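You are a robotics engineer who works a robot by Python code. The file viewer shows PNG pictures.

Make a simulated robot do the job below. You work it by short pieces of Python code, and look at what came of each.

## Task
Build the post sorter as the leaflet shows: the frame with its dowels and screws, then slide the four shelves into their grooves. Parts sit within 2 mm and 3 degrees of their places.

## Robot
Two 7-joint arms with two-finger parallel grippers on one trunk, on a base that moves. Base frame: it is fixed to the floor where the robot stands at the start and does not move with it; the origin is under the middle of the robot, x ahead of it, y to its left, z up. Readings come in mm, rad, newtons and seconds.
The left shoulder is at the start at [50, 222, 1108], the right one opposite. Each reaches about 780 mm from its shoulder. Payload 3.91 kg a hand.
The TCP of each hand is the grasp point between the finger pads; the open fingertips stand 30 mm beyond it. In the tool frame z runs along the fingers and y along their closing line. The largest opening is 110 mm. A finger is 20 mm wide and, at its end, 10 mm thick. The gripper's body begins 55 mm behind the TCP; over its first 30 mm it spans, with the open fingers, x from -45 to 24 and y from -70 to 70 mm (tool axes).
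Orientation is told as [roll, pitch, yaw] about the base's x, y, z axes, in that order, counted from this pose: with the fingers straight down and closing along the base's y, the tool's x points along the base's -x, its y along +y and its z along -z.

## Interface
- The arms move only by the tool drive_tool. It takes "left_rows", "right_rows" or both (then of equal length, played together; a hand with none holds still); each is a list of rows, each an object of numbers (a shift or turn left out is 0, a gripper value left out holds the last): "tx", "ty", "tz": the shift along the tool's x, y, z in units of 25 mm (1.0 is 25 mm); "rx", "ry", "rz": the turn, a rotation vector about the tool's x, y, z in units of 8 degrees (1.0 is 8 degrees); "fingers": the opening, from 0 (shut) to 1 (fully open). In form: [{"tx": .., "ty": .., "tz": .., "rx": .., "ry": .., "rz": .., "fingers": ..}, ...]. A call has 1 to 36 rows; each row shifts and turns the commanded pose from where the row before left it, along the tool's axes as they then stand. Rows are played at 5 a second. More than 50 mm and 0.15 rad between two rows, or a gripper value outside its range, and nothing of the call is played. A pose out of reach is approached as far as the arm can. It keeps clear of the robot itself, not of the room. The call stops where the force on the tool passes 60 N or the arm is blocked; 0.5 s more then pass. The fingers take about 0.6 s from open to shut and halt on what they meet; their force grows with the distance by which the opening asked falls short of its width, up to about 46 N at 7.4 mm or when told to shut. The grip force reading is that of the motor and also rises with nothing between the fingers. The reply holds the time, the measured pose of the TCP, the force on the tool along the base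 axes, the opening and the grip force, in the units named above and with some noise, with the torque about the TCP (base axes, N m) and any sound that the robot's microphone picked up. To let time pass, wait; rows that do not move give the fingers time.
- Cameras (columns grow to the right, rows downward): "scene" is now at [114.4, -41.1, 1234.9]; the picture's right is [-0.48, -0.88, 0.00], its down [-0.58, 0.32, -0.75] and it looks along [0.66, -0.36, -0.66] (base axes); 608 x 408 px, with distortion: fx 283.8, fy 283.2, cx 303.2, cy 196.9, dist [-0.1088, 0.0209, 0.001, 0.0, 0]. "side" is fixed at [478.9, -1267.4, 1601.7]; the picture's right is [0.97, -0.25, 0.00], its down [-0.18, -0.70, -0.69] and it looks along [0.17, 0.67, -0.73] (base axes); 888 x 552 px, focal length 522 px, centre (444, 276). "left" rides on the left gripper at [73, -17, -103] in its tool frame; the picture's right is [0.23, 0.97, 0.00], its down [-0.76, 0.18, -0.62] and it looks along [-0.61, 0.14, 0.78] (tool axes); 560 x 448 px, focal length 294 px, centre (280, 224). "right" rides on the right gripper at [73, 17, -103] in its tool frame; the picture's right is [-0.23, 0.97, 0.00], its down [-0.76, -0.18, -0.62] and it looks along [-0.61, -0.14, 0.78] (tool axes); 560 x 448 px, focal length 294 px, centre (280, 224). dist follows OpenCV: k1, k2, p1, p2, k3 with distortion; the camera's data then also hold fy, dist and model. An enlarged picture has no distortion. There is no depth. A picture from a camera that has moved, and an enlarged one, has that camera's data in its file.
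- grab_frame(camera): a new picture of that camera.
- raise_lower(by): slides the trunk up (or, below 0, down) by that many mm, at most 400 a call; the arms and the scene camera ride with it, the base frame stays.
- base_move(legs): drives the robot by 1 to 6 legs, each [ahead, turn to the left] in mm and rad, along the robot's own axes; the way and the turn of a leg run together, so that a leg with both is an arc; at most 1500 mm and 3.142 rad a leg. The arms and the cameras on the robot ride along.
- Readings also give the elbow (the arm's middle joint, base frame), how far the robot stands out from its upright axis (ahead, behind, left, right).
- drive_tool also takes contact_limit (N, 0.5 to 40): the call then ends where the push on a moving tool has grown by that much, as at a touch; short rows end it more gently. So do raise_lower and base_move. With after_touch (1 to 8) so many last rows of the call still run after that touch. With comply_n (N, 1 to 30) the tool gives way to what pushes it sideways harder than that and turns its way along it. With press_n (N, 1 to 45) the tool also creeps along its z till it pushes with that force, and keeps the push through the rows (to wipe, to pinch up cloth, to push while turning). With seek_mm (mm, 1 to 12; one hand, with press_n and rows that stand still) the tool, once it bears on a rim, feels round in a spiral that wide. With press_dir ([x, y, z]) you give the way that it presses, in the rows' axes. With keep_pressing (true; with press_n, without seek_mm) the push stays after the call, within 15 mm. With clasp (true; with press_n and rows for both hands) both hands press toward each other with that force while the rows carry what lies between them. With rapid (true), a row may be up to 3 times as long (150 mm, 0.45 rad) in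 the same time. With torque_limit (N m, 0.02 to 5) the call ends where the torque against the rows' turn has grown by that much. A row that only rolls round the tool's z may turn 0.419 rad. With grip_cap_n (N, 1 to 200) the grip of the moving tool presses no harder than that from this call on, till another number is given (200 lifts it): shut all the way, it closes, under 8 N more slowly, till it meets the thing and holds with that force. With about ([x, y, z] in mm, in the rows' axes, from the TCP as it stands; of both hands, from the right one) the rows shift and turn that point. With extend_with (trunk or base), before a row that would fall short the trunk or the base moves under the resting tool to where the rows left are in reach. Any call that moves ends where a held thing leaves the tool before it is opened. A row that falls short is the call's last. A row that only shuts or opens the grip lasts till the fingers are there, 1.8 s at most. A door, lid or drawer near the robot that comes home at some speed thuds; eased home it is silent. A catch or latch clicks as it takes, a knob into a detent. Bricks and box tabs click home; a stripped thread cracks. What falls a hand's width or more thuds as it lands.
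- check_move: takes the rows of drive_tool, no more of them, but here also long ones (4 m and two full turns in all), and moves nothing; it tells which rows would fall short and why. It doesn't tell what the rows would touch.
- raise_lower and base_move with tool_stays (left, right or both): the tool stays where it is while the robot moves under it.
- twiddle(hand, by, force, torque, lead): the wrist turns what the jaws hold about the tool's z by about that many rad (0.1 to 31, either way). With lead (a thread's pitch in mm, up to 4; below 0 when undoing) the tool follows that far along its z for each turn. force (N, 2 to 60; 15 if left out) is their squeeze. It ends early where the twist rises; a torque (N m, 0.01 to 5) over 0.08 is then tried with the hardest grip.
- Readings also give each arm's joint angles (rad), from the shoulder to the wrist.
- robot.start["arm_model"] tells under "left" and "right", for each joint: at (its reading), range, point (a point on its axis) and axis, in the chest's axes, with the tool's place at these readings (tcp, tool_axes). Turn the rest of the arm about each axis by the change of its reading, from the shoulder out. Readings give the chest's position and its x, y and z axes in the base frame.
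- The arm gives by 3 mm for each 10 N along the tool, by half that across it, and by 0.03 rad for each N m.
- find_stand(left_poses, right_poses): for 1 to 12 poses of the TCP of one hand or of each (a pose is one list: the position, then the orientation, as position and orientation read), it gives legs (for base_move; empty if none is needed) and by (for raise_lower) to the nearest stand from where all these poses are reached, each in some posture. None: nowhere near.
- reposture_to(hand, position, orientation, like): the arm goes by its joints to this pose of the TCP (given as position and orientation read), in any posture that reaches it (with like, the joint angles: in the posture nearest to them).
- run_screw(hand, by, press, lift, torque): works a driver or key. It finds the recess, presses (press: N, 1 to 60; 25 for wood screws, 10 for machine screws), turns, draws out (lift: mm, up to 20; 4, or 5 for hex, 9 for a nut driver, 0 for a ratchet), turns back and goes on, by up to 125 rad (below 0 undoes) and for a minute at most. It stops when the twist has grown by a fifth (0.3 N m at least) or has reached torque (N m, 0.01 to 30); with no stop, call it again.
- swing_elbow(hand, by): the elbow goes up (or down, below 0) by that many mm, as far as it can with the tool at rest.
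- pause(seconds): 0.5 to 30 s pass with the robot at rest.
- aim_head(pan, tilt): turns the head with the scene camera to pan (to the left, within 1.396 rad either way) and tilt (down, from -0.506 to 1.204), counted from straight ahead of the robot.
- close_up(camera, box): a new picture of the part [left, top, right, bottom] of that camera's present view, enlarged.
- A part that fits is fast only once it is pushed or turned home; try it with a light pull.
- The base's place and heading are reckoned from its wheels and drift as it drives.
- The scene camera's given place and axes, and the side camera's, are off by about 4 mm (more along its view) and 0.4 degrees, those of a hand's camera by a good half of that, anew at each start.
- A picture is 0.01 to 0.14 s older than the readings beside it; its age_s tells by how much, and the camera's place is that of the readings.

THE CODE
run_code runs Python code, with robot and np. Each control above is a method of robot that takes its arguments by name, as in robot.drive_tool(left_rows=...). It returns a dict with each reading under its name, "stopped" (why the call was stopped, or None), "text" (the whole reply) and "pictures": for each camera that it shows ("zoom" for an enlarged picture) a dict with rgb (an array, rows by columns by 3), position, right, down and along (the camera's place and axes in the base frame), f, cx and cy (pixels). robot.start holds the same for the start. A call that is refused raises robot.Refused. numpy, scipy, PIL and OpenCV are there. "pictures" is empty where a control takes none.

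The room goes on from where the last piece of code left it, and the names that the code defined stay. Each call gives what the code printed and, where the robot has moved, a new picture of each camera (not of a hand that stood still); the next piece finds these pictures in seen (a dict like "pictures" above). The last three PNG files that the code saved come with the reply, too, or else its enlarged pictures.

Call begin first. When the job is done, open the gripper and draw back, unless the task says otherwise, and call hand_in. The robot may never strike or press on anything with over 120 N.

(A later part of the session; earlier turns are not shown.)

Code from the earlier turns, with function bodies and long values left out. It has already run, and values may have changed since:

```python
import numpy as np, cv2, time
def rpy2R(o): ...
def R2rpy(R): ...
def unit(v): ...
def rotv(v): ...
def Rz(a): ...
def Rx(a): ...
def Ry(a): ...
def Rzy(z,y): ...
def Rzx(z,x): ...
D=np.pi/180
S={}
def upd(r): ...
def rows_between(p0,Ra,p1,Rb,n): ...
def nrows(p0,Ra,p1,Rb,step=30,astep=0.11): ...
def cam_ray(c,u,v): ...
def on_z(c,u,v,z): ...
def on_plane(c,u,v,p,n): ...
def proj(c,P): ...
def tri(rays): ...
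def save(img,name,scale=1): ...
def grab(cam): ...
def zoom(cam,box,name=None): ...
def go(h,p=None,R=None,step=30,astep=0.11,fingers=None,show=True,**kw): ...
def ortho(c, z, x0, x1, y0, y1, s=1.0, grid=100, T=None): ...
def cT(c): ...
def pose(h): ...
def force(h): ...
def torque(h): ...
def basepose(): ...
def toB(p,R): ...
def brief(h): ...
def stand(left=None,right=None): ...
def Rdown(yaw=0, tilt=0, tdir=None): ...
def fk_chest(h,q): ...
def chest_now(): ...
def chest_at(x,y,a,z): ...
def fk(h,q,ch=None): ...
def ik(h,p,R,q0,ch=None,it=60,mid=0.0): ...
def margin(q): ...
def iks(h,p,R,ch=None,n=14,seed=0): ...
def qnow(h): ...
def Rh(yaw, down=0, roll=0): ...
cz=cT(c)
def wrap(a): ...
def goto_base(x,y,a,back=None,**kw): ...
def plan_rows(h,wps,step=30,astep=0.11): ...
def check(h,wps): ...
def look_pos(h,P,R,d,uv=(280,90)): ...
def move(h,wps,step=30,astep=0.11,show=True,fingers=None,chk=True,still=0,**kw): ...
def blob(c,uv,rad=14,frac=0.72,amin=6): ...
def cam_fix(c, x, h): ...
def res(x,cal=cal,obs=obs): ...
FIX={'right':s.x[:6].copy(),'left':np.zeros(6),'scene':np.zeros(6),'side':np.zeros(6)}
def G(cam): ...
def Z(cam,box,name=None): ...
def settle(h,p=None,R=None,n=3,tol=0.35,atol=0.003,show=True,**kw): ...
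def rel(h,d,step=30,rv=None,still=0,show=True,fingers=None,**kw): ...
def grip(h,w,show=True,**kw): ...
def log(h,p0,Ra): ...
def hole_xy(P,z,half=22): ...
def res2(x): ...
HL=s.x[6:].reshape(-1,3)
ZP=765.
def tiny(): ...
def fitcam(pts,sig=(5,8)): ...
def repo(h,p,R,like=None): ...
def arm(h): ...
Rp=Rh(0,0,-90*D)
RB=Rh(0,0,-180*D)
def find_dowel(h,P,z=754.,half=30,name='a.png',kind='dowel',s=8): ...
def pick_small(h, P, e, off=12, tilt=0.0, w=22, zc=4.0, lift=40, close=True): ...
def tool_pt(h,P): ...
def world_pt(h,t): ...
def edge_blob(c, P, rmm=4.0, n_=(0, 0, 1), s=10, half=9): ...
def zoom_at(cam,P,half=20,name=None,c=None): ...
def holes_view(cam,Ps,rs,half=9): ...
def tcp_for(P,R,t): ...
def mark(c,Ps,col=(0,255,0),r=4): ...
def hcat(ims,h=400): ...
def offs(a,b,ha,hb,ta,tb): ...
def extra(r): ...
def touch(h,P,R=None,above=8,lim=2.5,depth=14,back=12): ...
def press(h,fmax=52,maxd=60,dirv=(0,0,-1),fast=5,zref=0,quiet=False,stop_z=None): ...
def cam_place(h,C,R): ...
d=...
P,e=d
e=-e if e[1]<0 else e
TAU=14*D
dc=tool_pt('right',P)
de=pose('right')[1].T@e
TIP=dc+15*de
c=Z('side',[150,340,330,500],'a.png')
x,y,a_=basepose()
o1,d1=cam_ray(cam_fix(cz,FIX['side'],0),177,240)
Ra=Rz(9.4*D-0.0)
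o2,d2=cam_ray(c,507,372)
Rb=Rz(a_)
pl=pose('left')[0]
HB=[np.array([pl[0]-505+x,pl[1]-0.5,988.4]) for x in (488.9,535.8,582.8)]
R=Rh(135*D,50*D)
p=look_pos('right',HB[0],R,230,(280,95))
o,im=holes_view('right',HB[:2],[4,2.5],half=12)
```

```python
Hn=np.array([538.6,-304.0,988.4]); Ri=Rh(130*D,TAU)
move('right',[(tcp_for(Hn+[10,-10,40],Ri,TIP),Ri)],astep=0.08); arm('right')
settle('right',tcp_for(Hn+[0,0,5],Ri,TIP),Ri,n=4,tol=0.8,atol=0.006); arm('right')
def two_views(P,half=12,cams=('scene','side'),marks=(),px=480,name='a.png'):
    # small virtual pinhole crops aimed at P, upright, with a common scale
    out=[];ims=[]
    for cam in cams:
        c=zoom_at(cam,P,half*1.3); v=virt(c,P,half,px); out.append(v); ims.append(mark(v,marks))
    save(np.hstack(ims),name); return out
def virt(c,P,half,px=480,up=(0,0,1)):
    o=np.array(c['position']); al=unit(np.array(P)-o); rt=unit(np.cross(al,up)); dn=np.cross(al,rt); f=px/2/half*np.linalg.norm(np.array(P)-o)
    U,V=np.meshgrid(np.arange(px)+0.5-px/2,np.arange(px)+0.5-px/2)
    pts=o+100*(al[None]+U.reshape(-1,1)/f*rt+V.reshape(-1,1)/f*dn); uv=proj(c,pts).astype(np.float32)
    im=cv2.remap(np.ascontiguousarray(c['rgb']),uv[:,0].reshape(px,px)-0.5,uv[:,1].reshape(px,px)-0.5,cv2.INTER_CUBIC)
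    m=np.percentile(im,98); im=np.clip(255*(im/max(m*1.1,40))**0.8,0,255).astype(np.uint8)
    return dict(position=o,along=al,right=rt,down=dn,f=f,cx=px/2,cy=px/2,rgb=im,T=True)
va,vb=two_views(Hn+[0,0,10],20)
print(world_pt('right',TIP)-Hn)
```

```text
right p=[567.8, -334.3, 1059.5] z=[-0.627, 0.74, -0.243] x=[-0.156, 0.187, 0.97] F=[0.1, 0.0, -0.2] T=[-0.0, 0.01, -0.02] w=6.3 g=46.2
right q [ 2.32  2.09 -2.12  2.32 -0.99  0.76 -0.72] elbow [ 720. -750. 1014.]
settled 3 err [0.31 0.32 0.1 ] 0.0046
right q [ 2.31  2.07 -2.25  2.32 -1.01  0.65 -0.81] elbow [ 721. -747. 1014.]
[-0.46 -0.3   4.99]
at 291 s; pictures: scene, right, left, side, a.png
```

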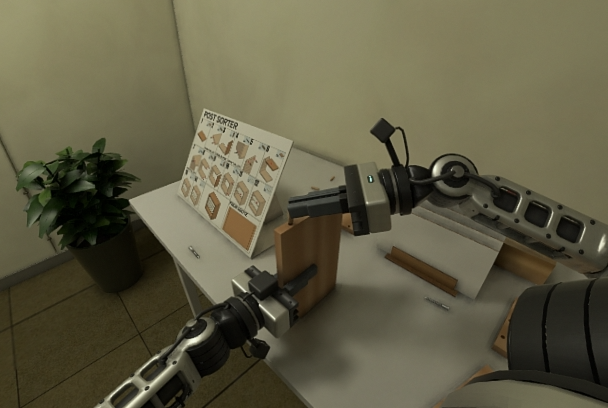

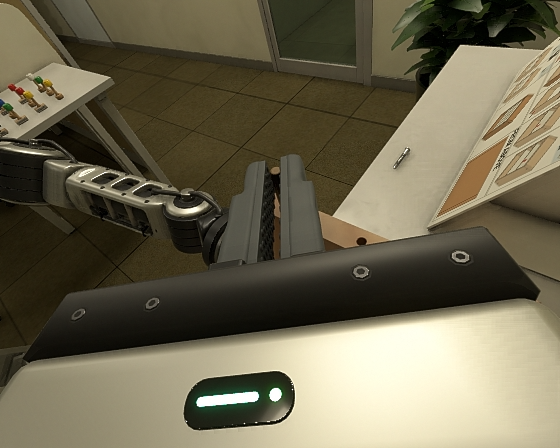

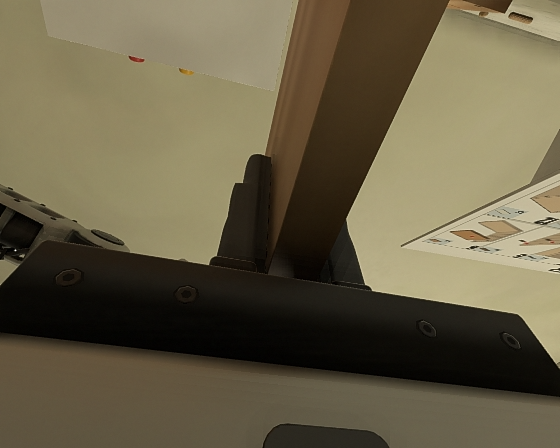

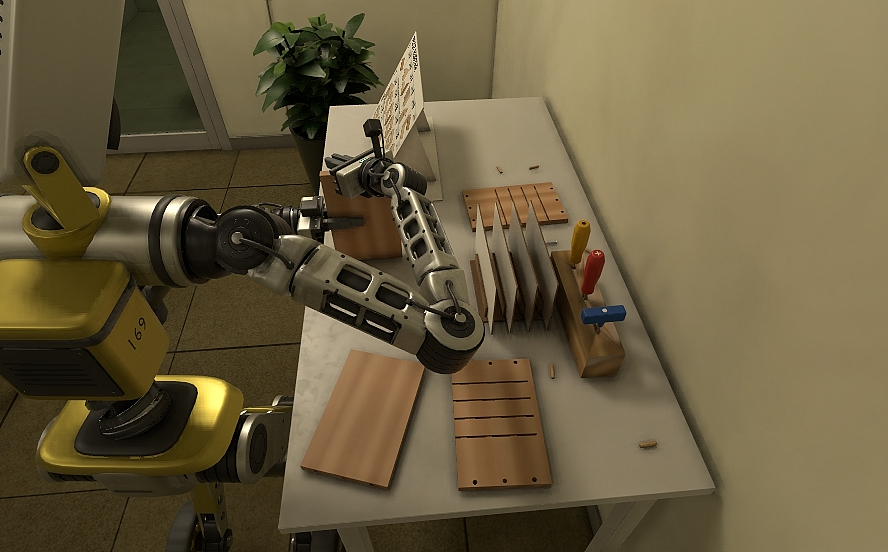

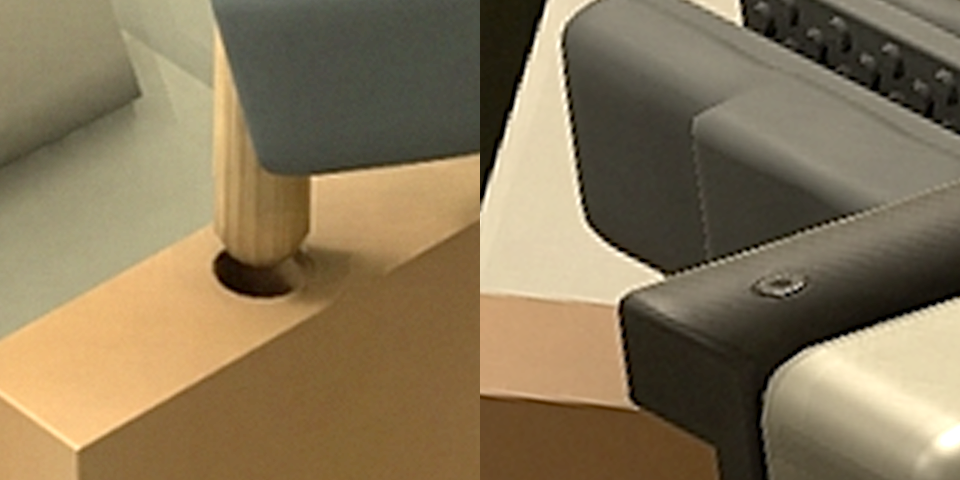

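```python
r=rel('right',[0,0,-10],step=1,contact_limit=3); print(world_pt('right',TIP)-Hn)
va,=two_views(Hn+[0,0,10],20,cams=('scene',))
```

```text
STOP stopped in row 8 (right hand): the force on the tool changed by as much as was asked; the commanded pose now lies on the row's line, as far along as the tool got
right p=[556.6, -326.5, 1019.3] z=[-0.627, 0.741, -0.24] x=[-0.154, 0.185, 0.971] F=[0.9, -0.5, -1.6] T=[-0.03, -0.01, -0.01] w=6.3 g=45.9
[ 0.11 -1.4  -0.86]
at 293 s; pictures: scene, right, left, side, a.png
```

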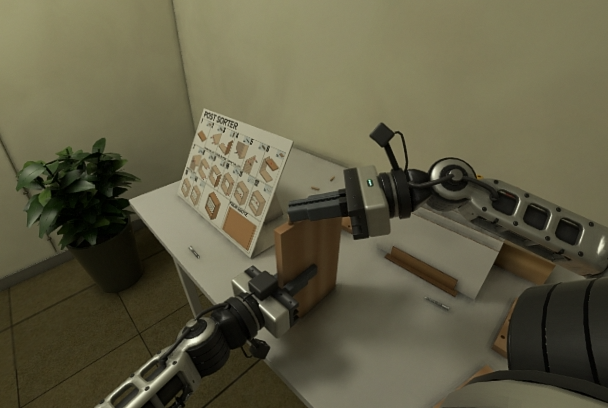

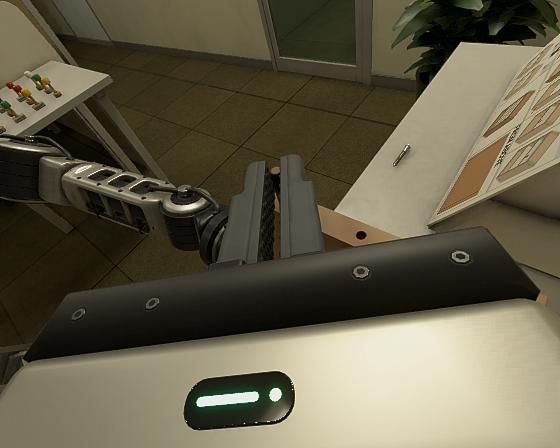

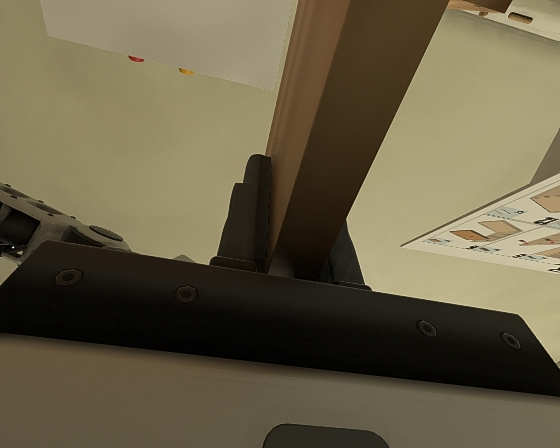

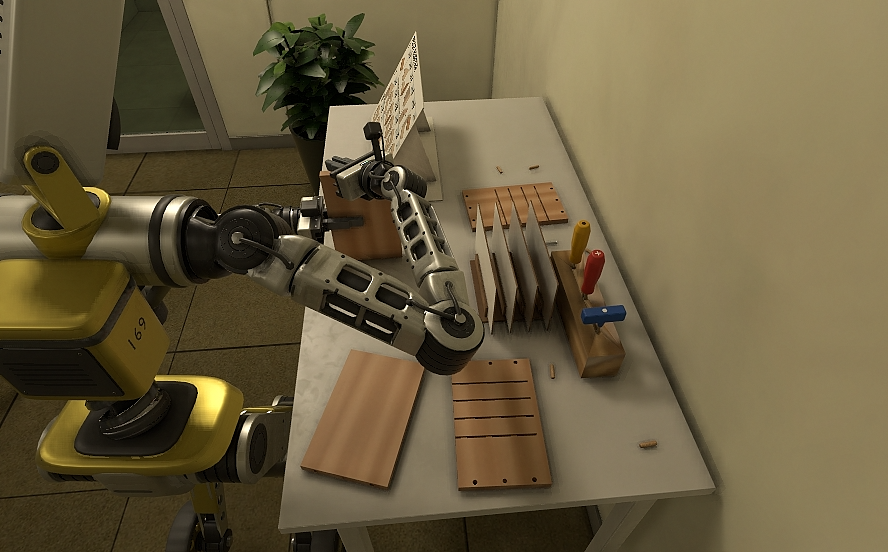

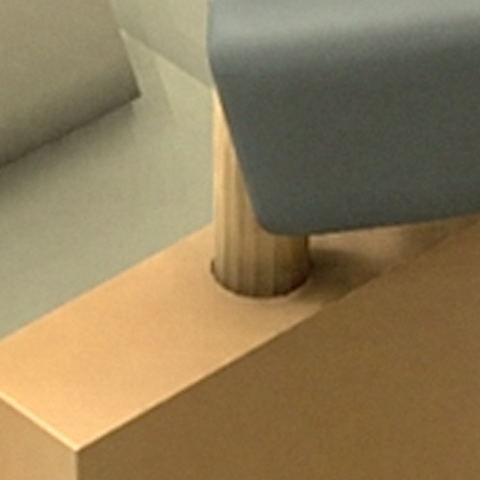

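```python
def unload(h,f=1.5,n=8):
    for i in range(n):
        fz=force(h)[2]
        if fz<f: break
        rel(h,[0,0,max(1,fz/3.0*0.8)],step=2,still=2,show=False)
d=press('right',14,fast=3,zref=pose('right')[0][2]); unload('right'); print(brief('right'))
grip('right',22); rel('right',[0,0,40],step=10,show=False)
Rp_=Rdown(-40*D)
move('right',[(Hn+[10,-10,90],Rp_)],fingers=0,astep=0.08); arm('right')
settle('right',Hn+[0,0,30+28],Rp_,tol=1,atol=0.008)
r=rel('right',[0,0,-14],step=1.5,contact_limit=4,show=False); print('touch',pose('right')[0][2]-30-988.4)
d=press('right',54,zref=30+988.4)
rel('right',[0,0,d*0.6+20],step=4,show=False)
va,=two_views(Hn+[45,0,0],65,cams=('scene',),px=700)
```

```text
press [(-2.0, 4.3), (-3.1, 6.5), (-4.3, 9.1), (-5.2, 10.4), (-5.6, 12.6)] F [-1.   0.5 12.6]
right p=[556.1, -324.6, 1015.2] z=[-0.625, 0.744, -0.237] x=[-0.15, 0.183, 0.972] F=[-1.0, -0.7, 0.2] T=[0.06, 0.07, 0.01] w=6.3 g=45.8
right p=[556.4, -325.0, 1015.3] z=[-0.629, 0.739, -0.243] x=[-0.156, 0.187, 0.97] F=[-1.0, 0.1, -0.6] T=[0.03, -0.01, 0.02] w=22.1 g=0.0
right p=[547.9, -312.5, 1078.1] z=[-0.001, 0.003, -1.0] x=[-0.764, 0.646, 0.003] F=[0.8, 0.0, 0.4] T=[-0.02, -0.01, 0.0] w=0.0 g=34.1
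right q [ 2.29  1.07 -1.89  1.94 -1.15  1.74 -0.12] elbow [ 726. -536. 1208.]
settled 2 err [-0.12  0.81 -0.9 ] 0.0072
STOP stopped in row 8 (right hand): the force on the tool changed by as much as was asked; the commanded pose now lies on the row's line, as far along as the tool got
touch 23.800000000000068
press [(23.5, 11.5), (20.9, 17.6), (20.3, 22.1), (16.5, 28.1), (15.8, 34.3), (12.9, 39.8), (11.3, 42.1), (8.3, 47.5), (7.8, 49.6), (9.1, 51.5), (9.1, 54.0)] F [-3.5 -3.5 54. ]
at 324 s; pictures: scene, right, left, side, a.png
```

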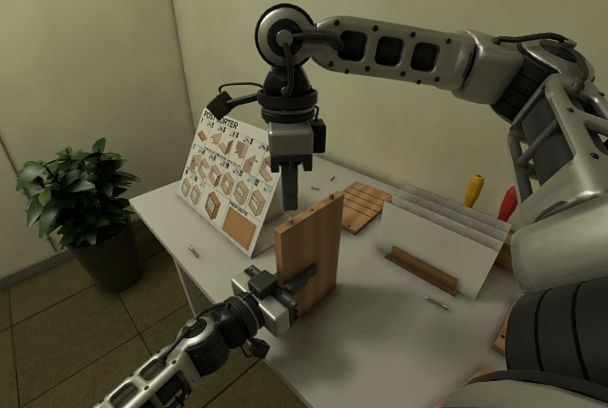

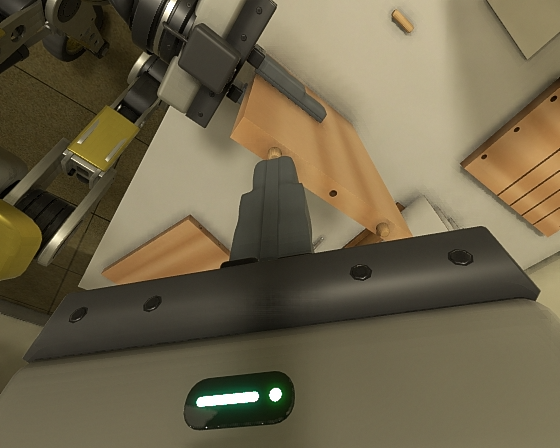

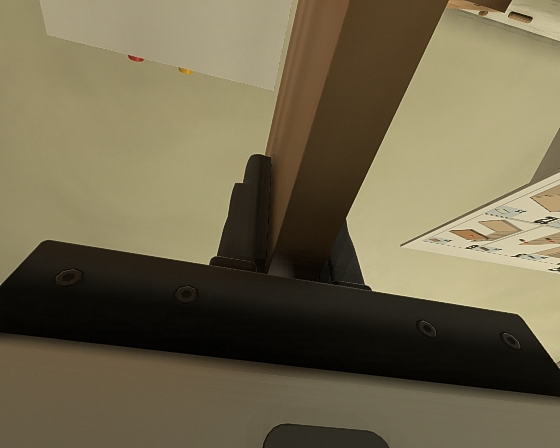

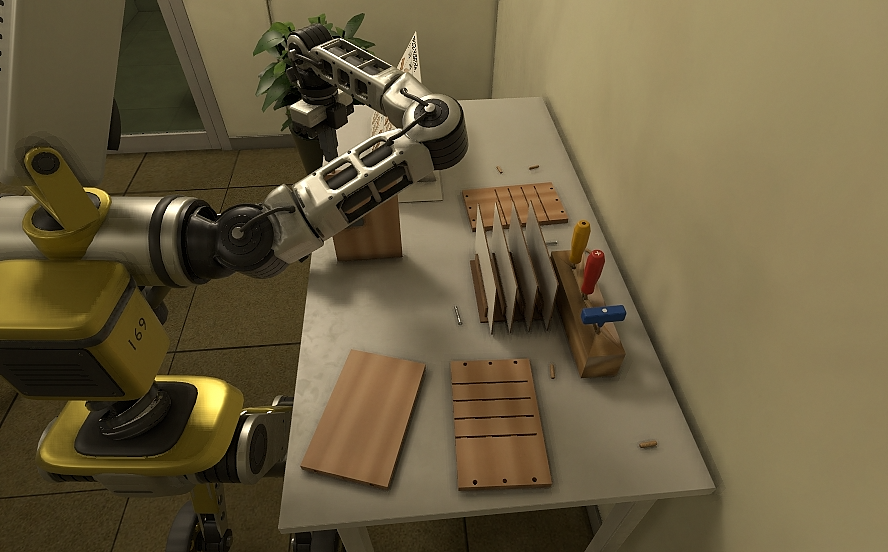

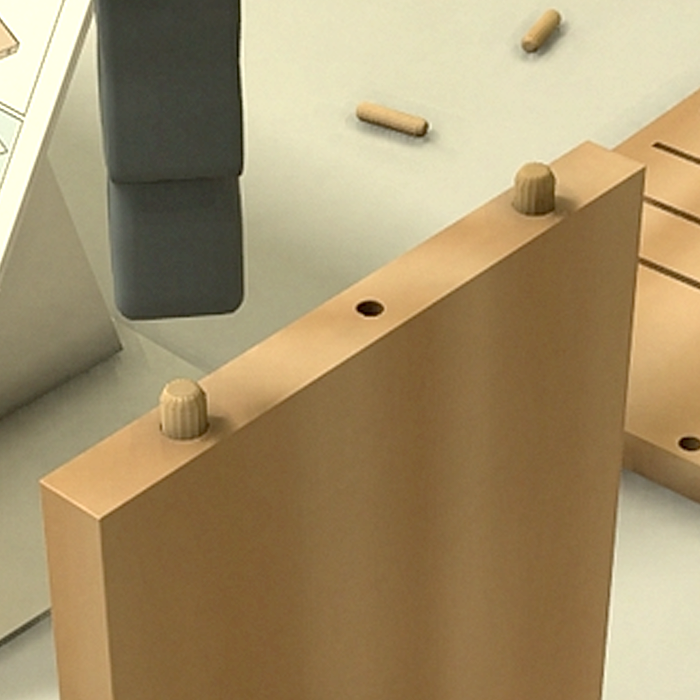

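```python
move('right',[([700,-450,1060],Rdown(-20*D)),([720,-640,1000],Rdown(-18*D))],fingers=1); arm('right')
rel('left',[0,0,50],step=8,show=False)
move('left',[([400,-290,930],RB),([380,-270,930],Rp),([380,-270,930],Rh(0))],astep=0.09,step=20); arm('left')
r=upd(robot.raise_lower(by=95,tool_stays='both',contact_limit=15)); print(r['stopped'],S['chest position'],S['trunk travel left (down, up)']); arm('left'); arm('right')
Tc=np.array([583,-709.]); R=Rdown(-18*D)
print(check('right',[([*Tc,860],R),([*Tc,795],R),([509,-720,795],Rdown(0))])['text'])
print(check('right',[([*Tc,860],R),([*Tc,860],Rdown(-108*D)),([*Tc,860],Rdown(-198*D)),([*Tc,795],None),([509,-720,795],Rdown(-180*D))])['text'])
```

```text
right p=[719.7, -639.8, 1000.6] z=[0.005, 0.004, -1.0] x=[-0.951, 0.309, -0.004] F=[0.2, -0.2, -0.4] T=[0.04, -0.02, -0.04] w=109.7 g=0.2
right q [ 1.74  2.56 -1.25  2.33 -1.39  1.96 -1.58] elbow [ 614. -882. 1075.]
left p=[380.1, -270.7, 929.2] z=[1.0, -0.001, 0.007] x=[-0.007, 0.001, 1.0] F=[-0.0, -1.0, -3.6] T=[0.02, 0.13, 0.02] w=14.8 g=46.2
left q [ 0.54  0.36 -0.9   1.78 -1.32  0.56 -1.1 ] elbow [ -54. -420.  877.]
None [127.0, -686.4, 1121.7] [-365.0, 117.0]
left q [ 0.51  0.35 -0.89  1.76 -1.3   0.57 -1.15] elbow [ -50. -425.  879.]
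right q [ 1.83  2.56 -1.31  2.35 -1.45  2.   -1.58] elbow [ 615. -883. 1065.]
right hand would fall short: row 1, 2, 3, 4 (row 1: joint 2, 6 at its end (1 is at the shoulder); short by 103.0 mm and 0.0 rad; the last pose is in reach with the trunk moved by 100.0 mm; with extend_with the robot looks for a place from which the rows are in reach)
right hand would fall short: row 1, 2, 3, 4, 5, 6, 7, 8, 9, 10, 11, 12 (row 1: joint 2, 6 at its end (1 is at the shoulder); short by 103.0 mm and 0.0 rad; the last pose is in reach with the trunk moved by 100.0 mm; with extend_with the robot looks for a place from which the rows are in reach)
at 342 s; pictures: scene, right, left, side
```

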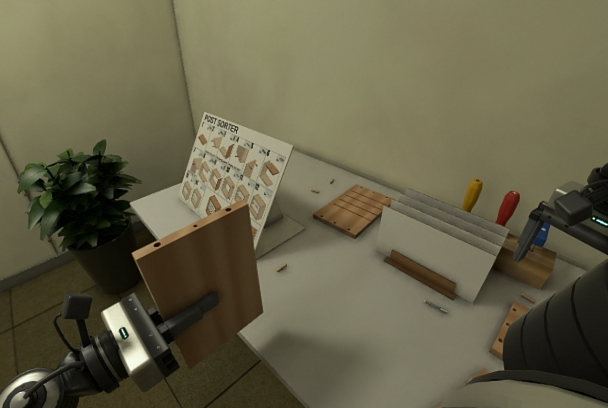

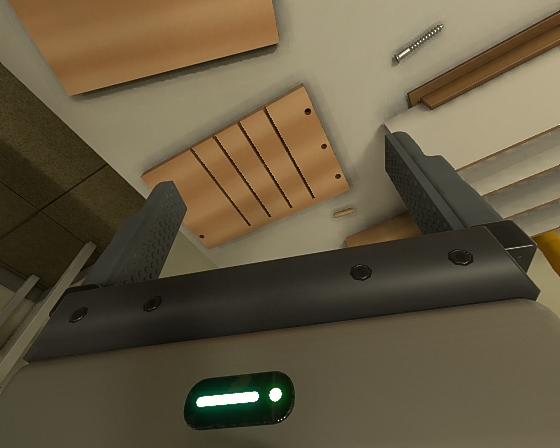

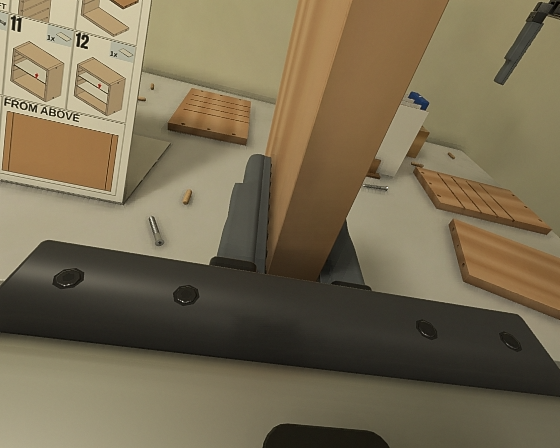

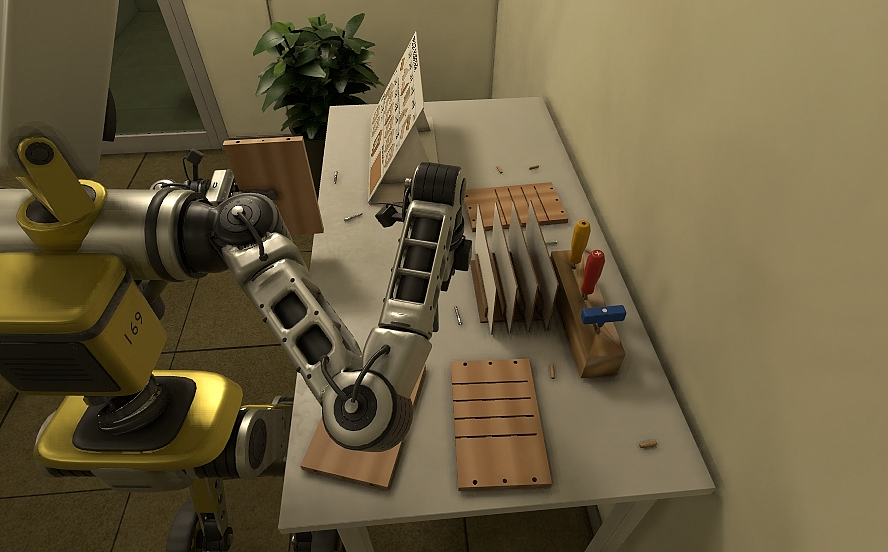

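```python
move('right',[([720,-500,1000],None)],show=False)
r=goto_base(202,-900,80*D,back=True)
r=upd(robot.raise_lower(by=60,tool_stays='left',contact_limit=15)); print(r['stopped'],S['chest position'],S['trunk travel left (down, up)']); arm('left'); arm('right'); print(brief('left')); print(brief('right'))
R=Rdown(-18*D)
print(check('right',[([*Tc,860],R),([*Tc,795],R),([509,-720,795],Rdown(0))])['text'])
```

```text
legs [[0.0, -0.045], [-248.0, 0.0], [0.0, -0.024]]
stopped None base [ 202.18 -901.69    1.4 ]
None [49.0, -922.1, 1180.5] [-425.0, 58.0]
left q [ 0.4   0.29 -0.84  1.6  -1.2   0.65 -1.42] elbow [ -59. -682.  919.]
right q [ 1.43  2.08 -1.22  2.23 -1.38  1.71 -1.19] elbow [  671. -1058.  1205.]
left p=[366.7, -525.7, 928.3] z=[0.998, -0.064, 0.003] x=[-0.003, 0.002, 1.0] F=[-0.5, 0.0, -3.4] T=[0.01, 0.13, 0.02] w=14.8 g=45.7
right p=[690.3, -775.1, 1059.2] z=[0.002, -0.003, -1.0] x=[-0.928, 0.372, -0.003] F=[0.2, 0.4, 0.9] T=[0.01, -0.01, -0.02] w=109.7 g=0.0
every row is in reach
at 351 s; pictures: scene, right, left, side
```

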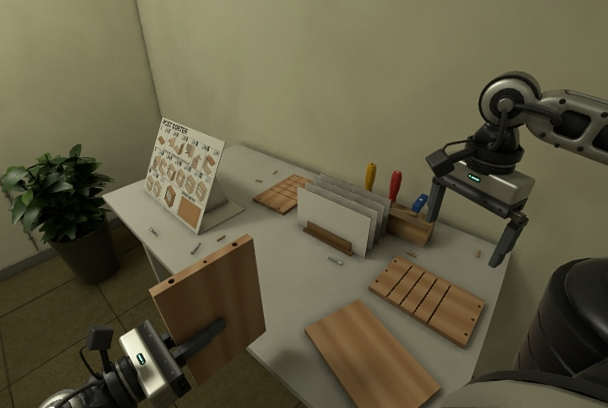

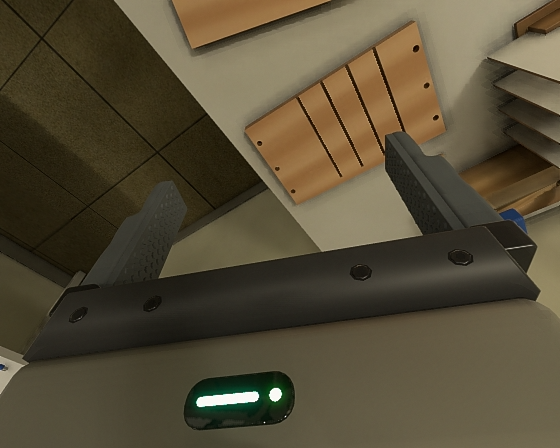

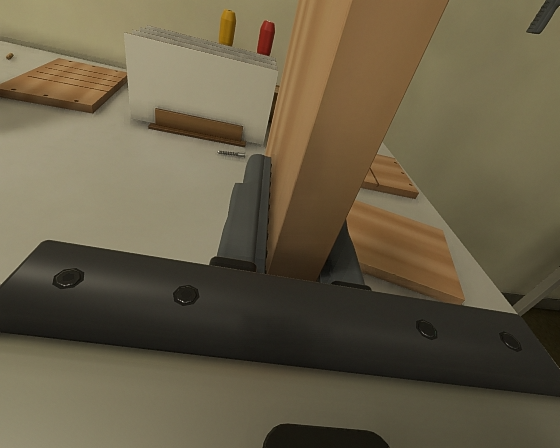

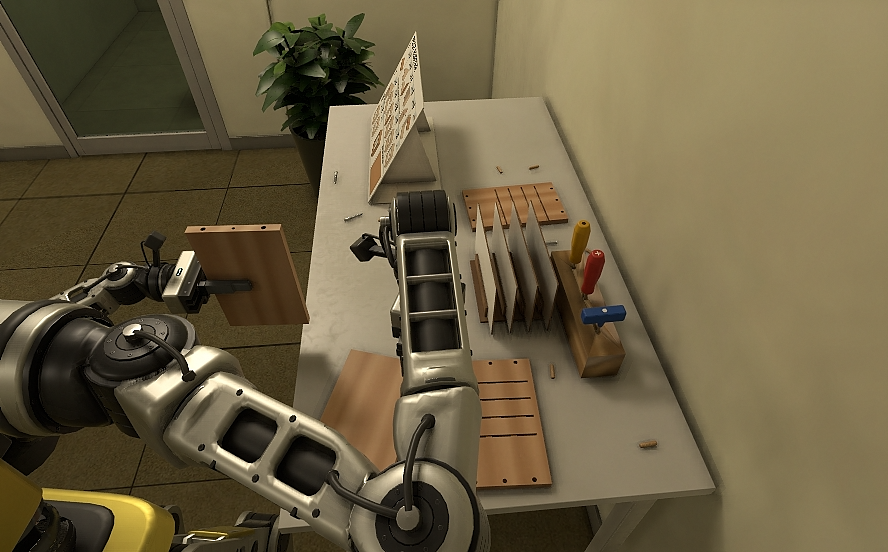

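```python
c=G('right'); cur=[]
for P in HL:
    q=blob(c,proj(c,P)); cur.append(on_z(c,*q,764.5) if q is not None else P*np.nan)
print(np.array(cur)-HL)
def smark(): pass
sc_=G('scene'); pts=[]
for P,Pn in zip(HL,cur):
    cz_=zoom_at('scene',Pn,30,c=sc_); q=blob(cz_,proj(cz_,Pn),rad=45,amin=30)
    if q is not None: pts.append((cz_,q,Pn)); print(on_z(cz_,*q,764.5)-Pn)
move('right',[([*Tc,900],R),([*Tc,803],R)])
r=rel('right',[0,0,-14],step=1.5,contact_limit=3); d=press('right',12,zref=795)
r=rel('right',[-25,-3,0],step=4,rv=[0,0,6*D],still=2)
save(ortho(G('scene'),ZP,400,800,-900,-500,1.5,50),'a.png')
```

```text
[[-0.67 -1.83  0.84]
 [-0.32 -1.92  0.55]
 [-0.41 -1.83  0.6 ]
 [-0.15 -1.41 -0.5 ]
 [-0.07 -1.49  0.51]
 [ 0.54 -0.93 -0.09]]
[ 8.67 -4.23  0.  ]
[10.07 -4.41  0.  ]
[11.84 -4.76  0.  ]
[10.62  2.1   0.  ]
[12.46  1.87  0.  ]
[13.83  1.83  0.  ]
right p=[583.6, -709.0, 804.0] z=[0.003, -0.001, -1.0] x=[-0.951, 0.311, -0.003] F=[0.2, 0.1, -0.5] T=[-0.02, -0.0, -0.01] w=109.7 g=0.0
STOP stopped in row 9 (right hand): the force on the tool changed by as much as was asked; the commanded pose now lies on the row's line, as far along as the tool got
right p=[582.1, -708.3, 794.9] z=[0.003, -0.001, -1.0] x=[-0.951, 0.311, -0.003] F=[0.6, -0.1, 1.4] T=[-0.01, -0.0, -0.03] w=109.7 g=0.1
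press [(-0.1, 8.1), (-0.1, 11.2)] F [ 0.3 -2.6 11.2]
right p=[559.8, -710.1, 795.6] z=[0.004, -0.002, -1.0] x=[-0.977, 0.212, -0.004] F=[4.5, -1.5, 12.7] T=[-0.04, 0.0, -0.04] w=109.6 g=0.1
at 360 s; pictures: scene, right, left, side, a.png
```

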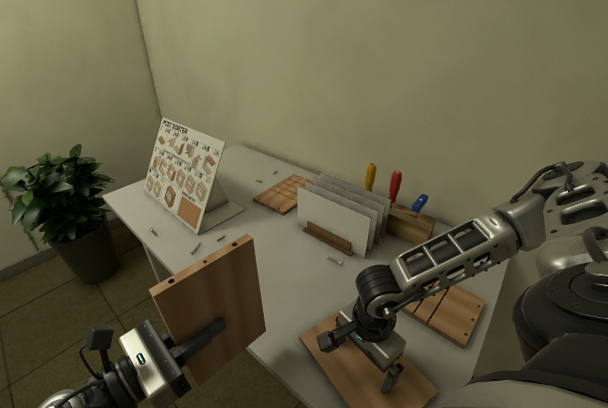

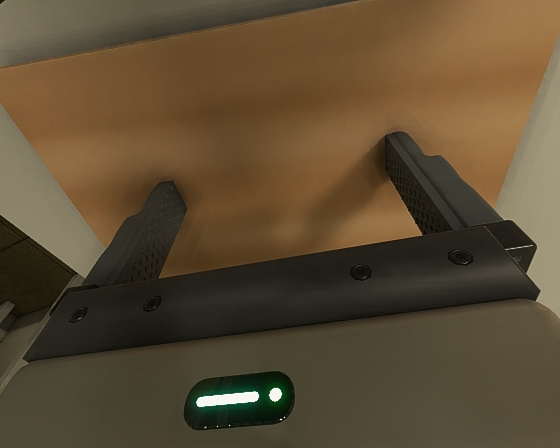

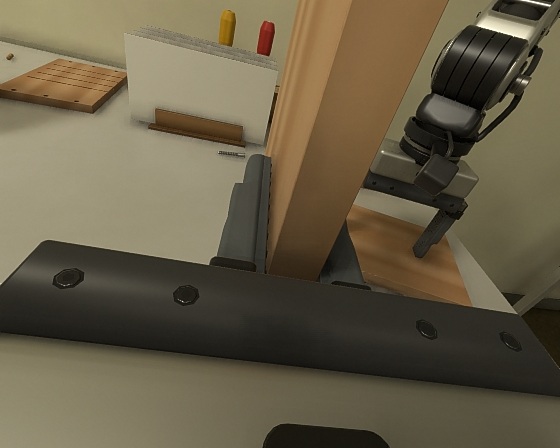

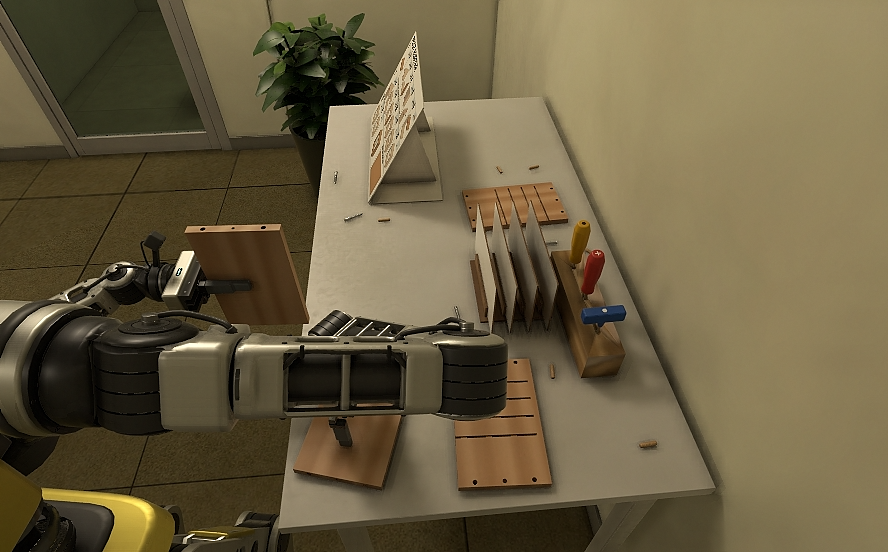

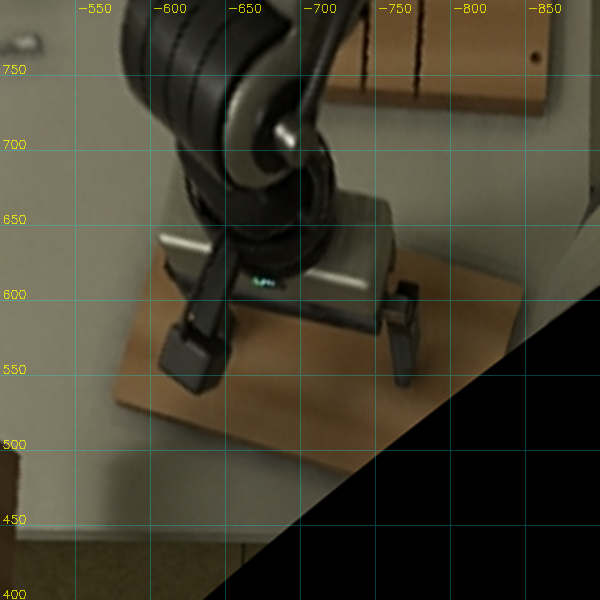

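```python
scpts=list(pts); FIX['scene']=fitcam(scpts)
r=rel('right',[-51,-8,0],step=5,rv=[0,0,12.5*D],still=2)
rel('right',[2,0,40],step=8,show=False)
HL=np.array(cur); Lc=HL.mean(0); print(Lc, np.degrees(np.arctan2(*(HL[2]-HL[0]+HL[5]-HL[3])[[1,0]])))
R=Rdown(-3*D)
C=HL[0]+[-55,10,170]
move('right',[([600,-760,900],R),(cam_place('right',C,R),R)],still=2)
c=zoom_at('right',HL[0],10); P=HL[0].copy()
im=ortho(c,764.5,P[0]-8,P[0]+8,P[1]-8,P[1]+8,30,0); print(c['position']-P)
c2=zoom_at('right',HL[1],10); P=HL[1].copy()
im2=ortho(c2,764.5,P[0]-8,P[0]+8,P[1]-8,P[1]+8,30,0); print(c2['position']-P)
save(np.clip(255*(np.hstack([im,im2])/160.)**0.5,0,255),'a.png')
```

```text
fit [ 2.26  6.07 12.29 -7.08 -3.78 -0.78] res mm [-0.13 -0.08  0.03 -0.12 -0.12  0.01  0.12  0.07 -0.05  0.16  0.21  0.04]
right p=[507.8, -719.2, 795.7] z=[0.004, 0.0, -1.0] x=[-1.0, -0.009, -0.004] F=[3.5, 1.4, 9.8] T=[-0.02, -0.0, -0.09] w=109.7 g=0.0
[ 807.08 -744.42  764.5 ] -3.1177573305681414
right p=[770.9, -866.1, 830.4] z=[-0.003, 0.0, -1.0] x=[-0.999, 0.051, 0.003] F=[0.4, 0.2, -1.1] T=[-0.02, 0.03, -0.05] w=109.7 g=0.0
[-56.04  10.52 168.54]
[-103.53   13.14  168.54]
at 368 s; pictures: scene, right, left, side, a.png
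```

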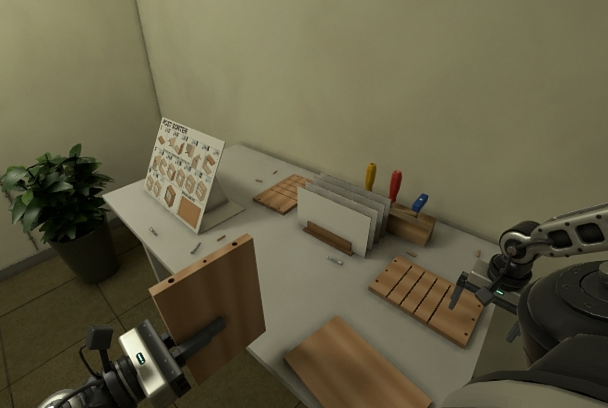

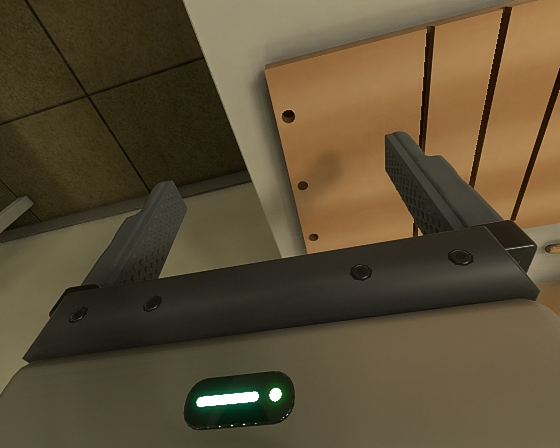

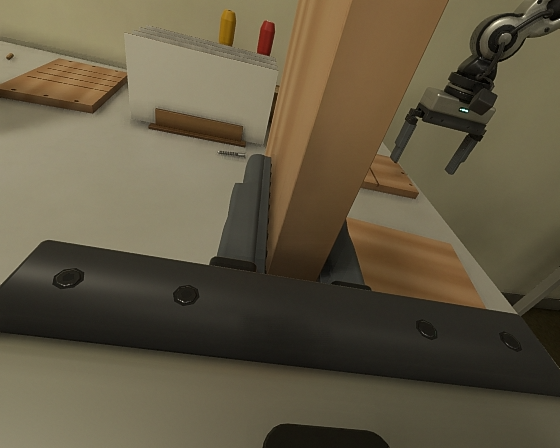

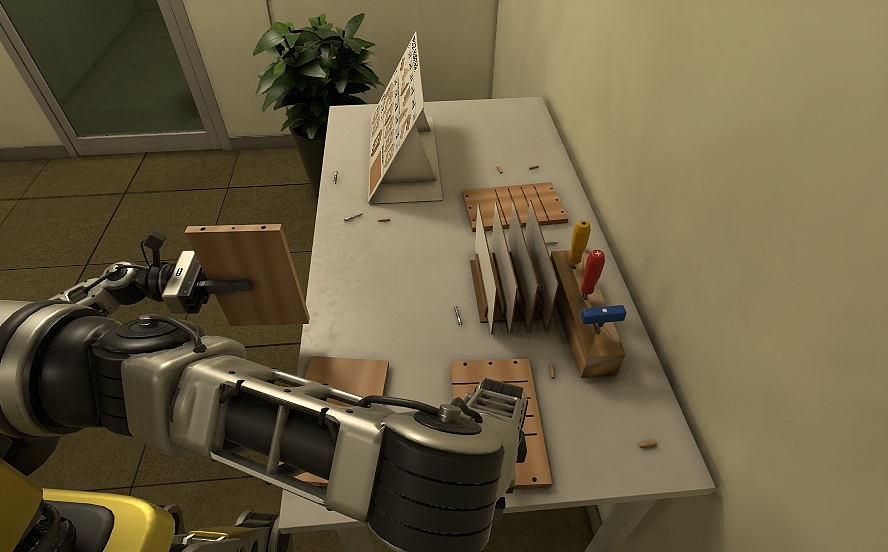

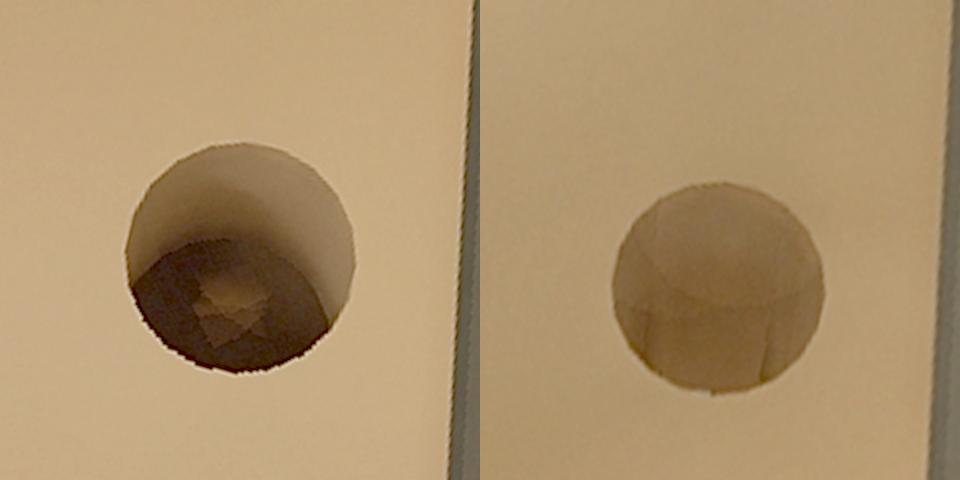

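```python
move('left',[([310,-500,935],Rh(0))])
R=Rdown(-3.1*D)
move('right',[([807,-744,840],R),([807,-744,803],R)])
r=rel('right',[0,0,-14],step=1.5,contact_limit=3,show=False); d=press('right',12,zref=795)
r=rel('right',[-140,20,0],step=8,rv=[0,0,3.1*D],still=2)
save(ortho(G('scene'),ZP,400,850,-900,-400,1.3,50),'a.png')
```

```text
left p=[309.3, -497.9, 935.4] z=[1.0, 0.002, -0.004] x=[0.004, -0.001, 1.0] F=[-0.5, 0.5, -3.8] T=[0.02, 0.12, 0.0] w=14.8 g=46.4
right p=[806.5, -743.8, 801.2] z=[-0.003, -0.001, -1.0] x=[-0.998, 0.057, 0.003] F=[0.1, 0.2, 0.1] T=[-0.01, -0.01, 0.02] w=109.7 g=0.1
STOP stopped in row 8 (right hand): the force on the tool changed by as much as was asked; the commanded pose now lies on the row's line, as far along as the tool got
press [(-0.6, 9.0), (-0.6, 11.5)] F [-1.4 -1.8 11.5]
right p=[667.5, -723.8, 795.7] z=[0.008, -0.0, -1.0] x=[-1.0, 0.011, -0.008] F=[4.7, 0.5, 12.1] T=[-0.15, -0.05, -0.04] w=109.7 g=0.0
at 379 s; pictures: scene, right, left, side, a.png
```

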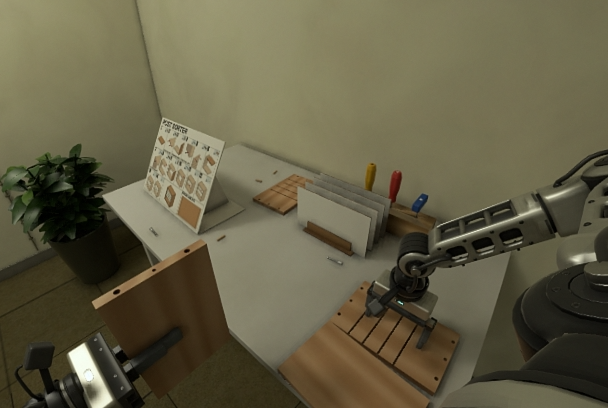

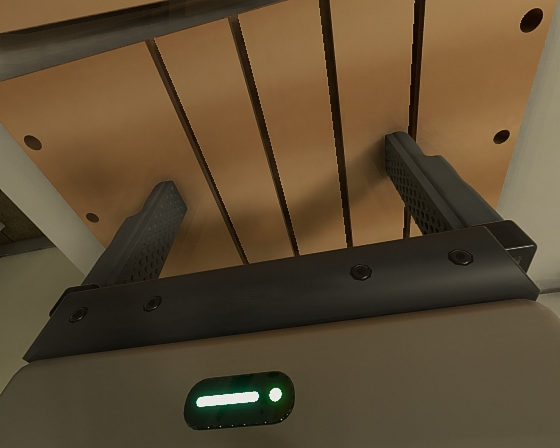

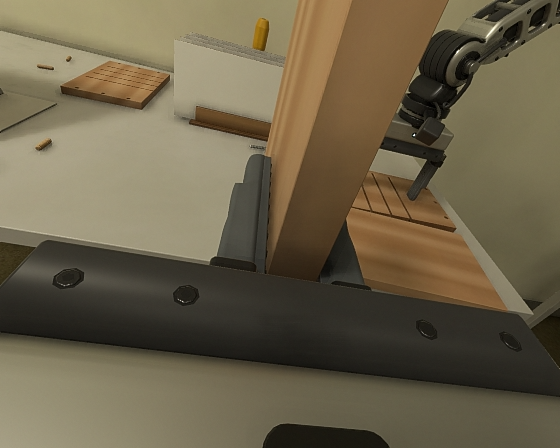

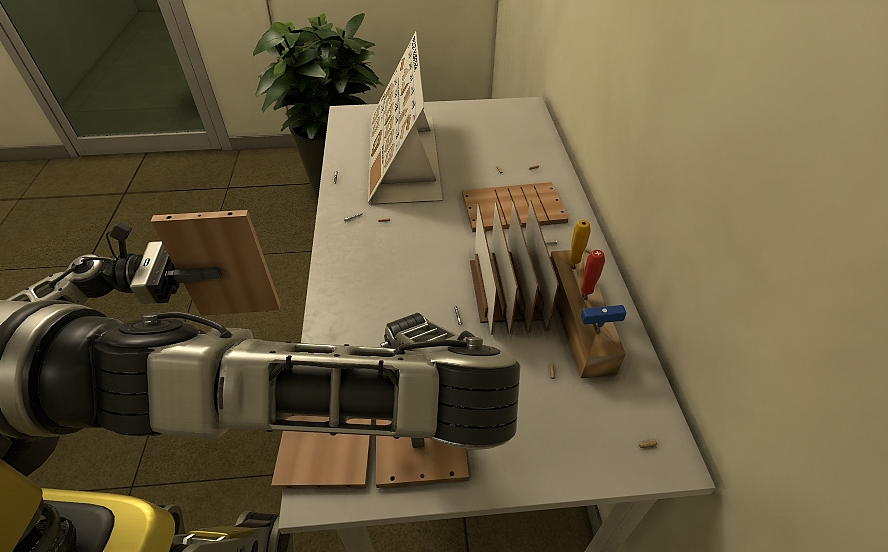

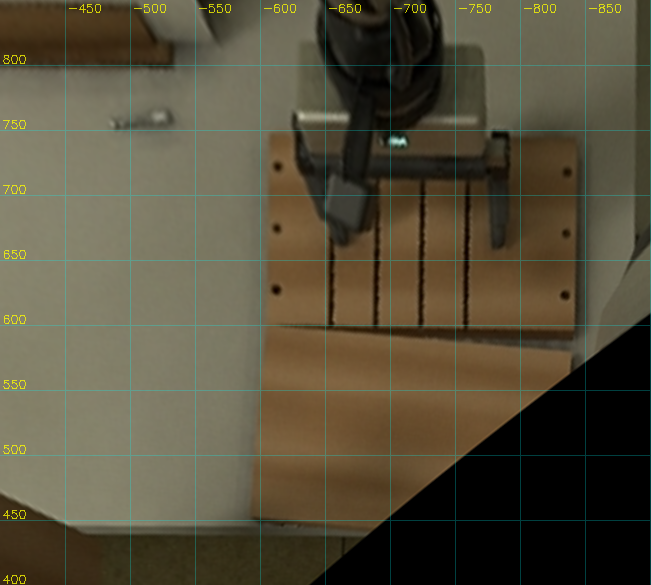

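```python
r=rel('right',[6,15,0],step=5,show=False)
r=rel('right',[0,245,0],step=10,still=1)
r=rel('right',[-145,105,0],step=10,still=2)
rel('right',[2,0,60],step=8,show=False)
R=Rdown(0)
move('right',[([560,-400,960],R)],still=2); arm('right')
c=G('right'); save(ortho(c,ZP,400,700,-550,-150,1.8,50),'a.png')
```

```text
right p=[670.7, -462.9, 795.5] z=[0.0, 0.002, -1.0] x=[-1.0, 0.006, 0.0] F=[0.9, -2.2, 8.1] T=[-0.22, 0.02, -0.02] w=109.5 g=0.1
right p=[525.1, -359.4, 794.9] z=[0.0, 0.0, -1.0] x=[-1.0, 0.011, 0.0] F=[1.5, -2.7, 10.2] T=[-0.06, 0.01, -0.07] w=109.5 g=0.1
right p=[559.4, -401.1, 960.7] z=[0.002, 0.005, -1.0] x=[-1.0, -0.004, -0.002] F=[-0.1, -0.2, 1.4] T=[-0.01, 0.01, -0.03] w=109.6 g=0.0
right q [ 1.48  0.68 -1.51  1.2  -1.64  1.54 -1.23] elbow [ 637. -681. 1158.]
at 393 s; pictures: scene, right, left, side, a.png
```

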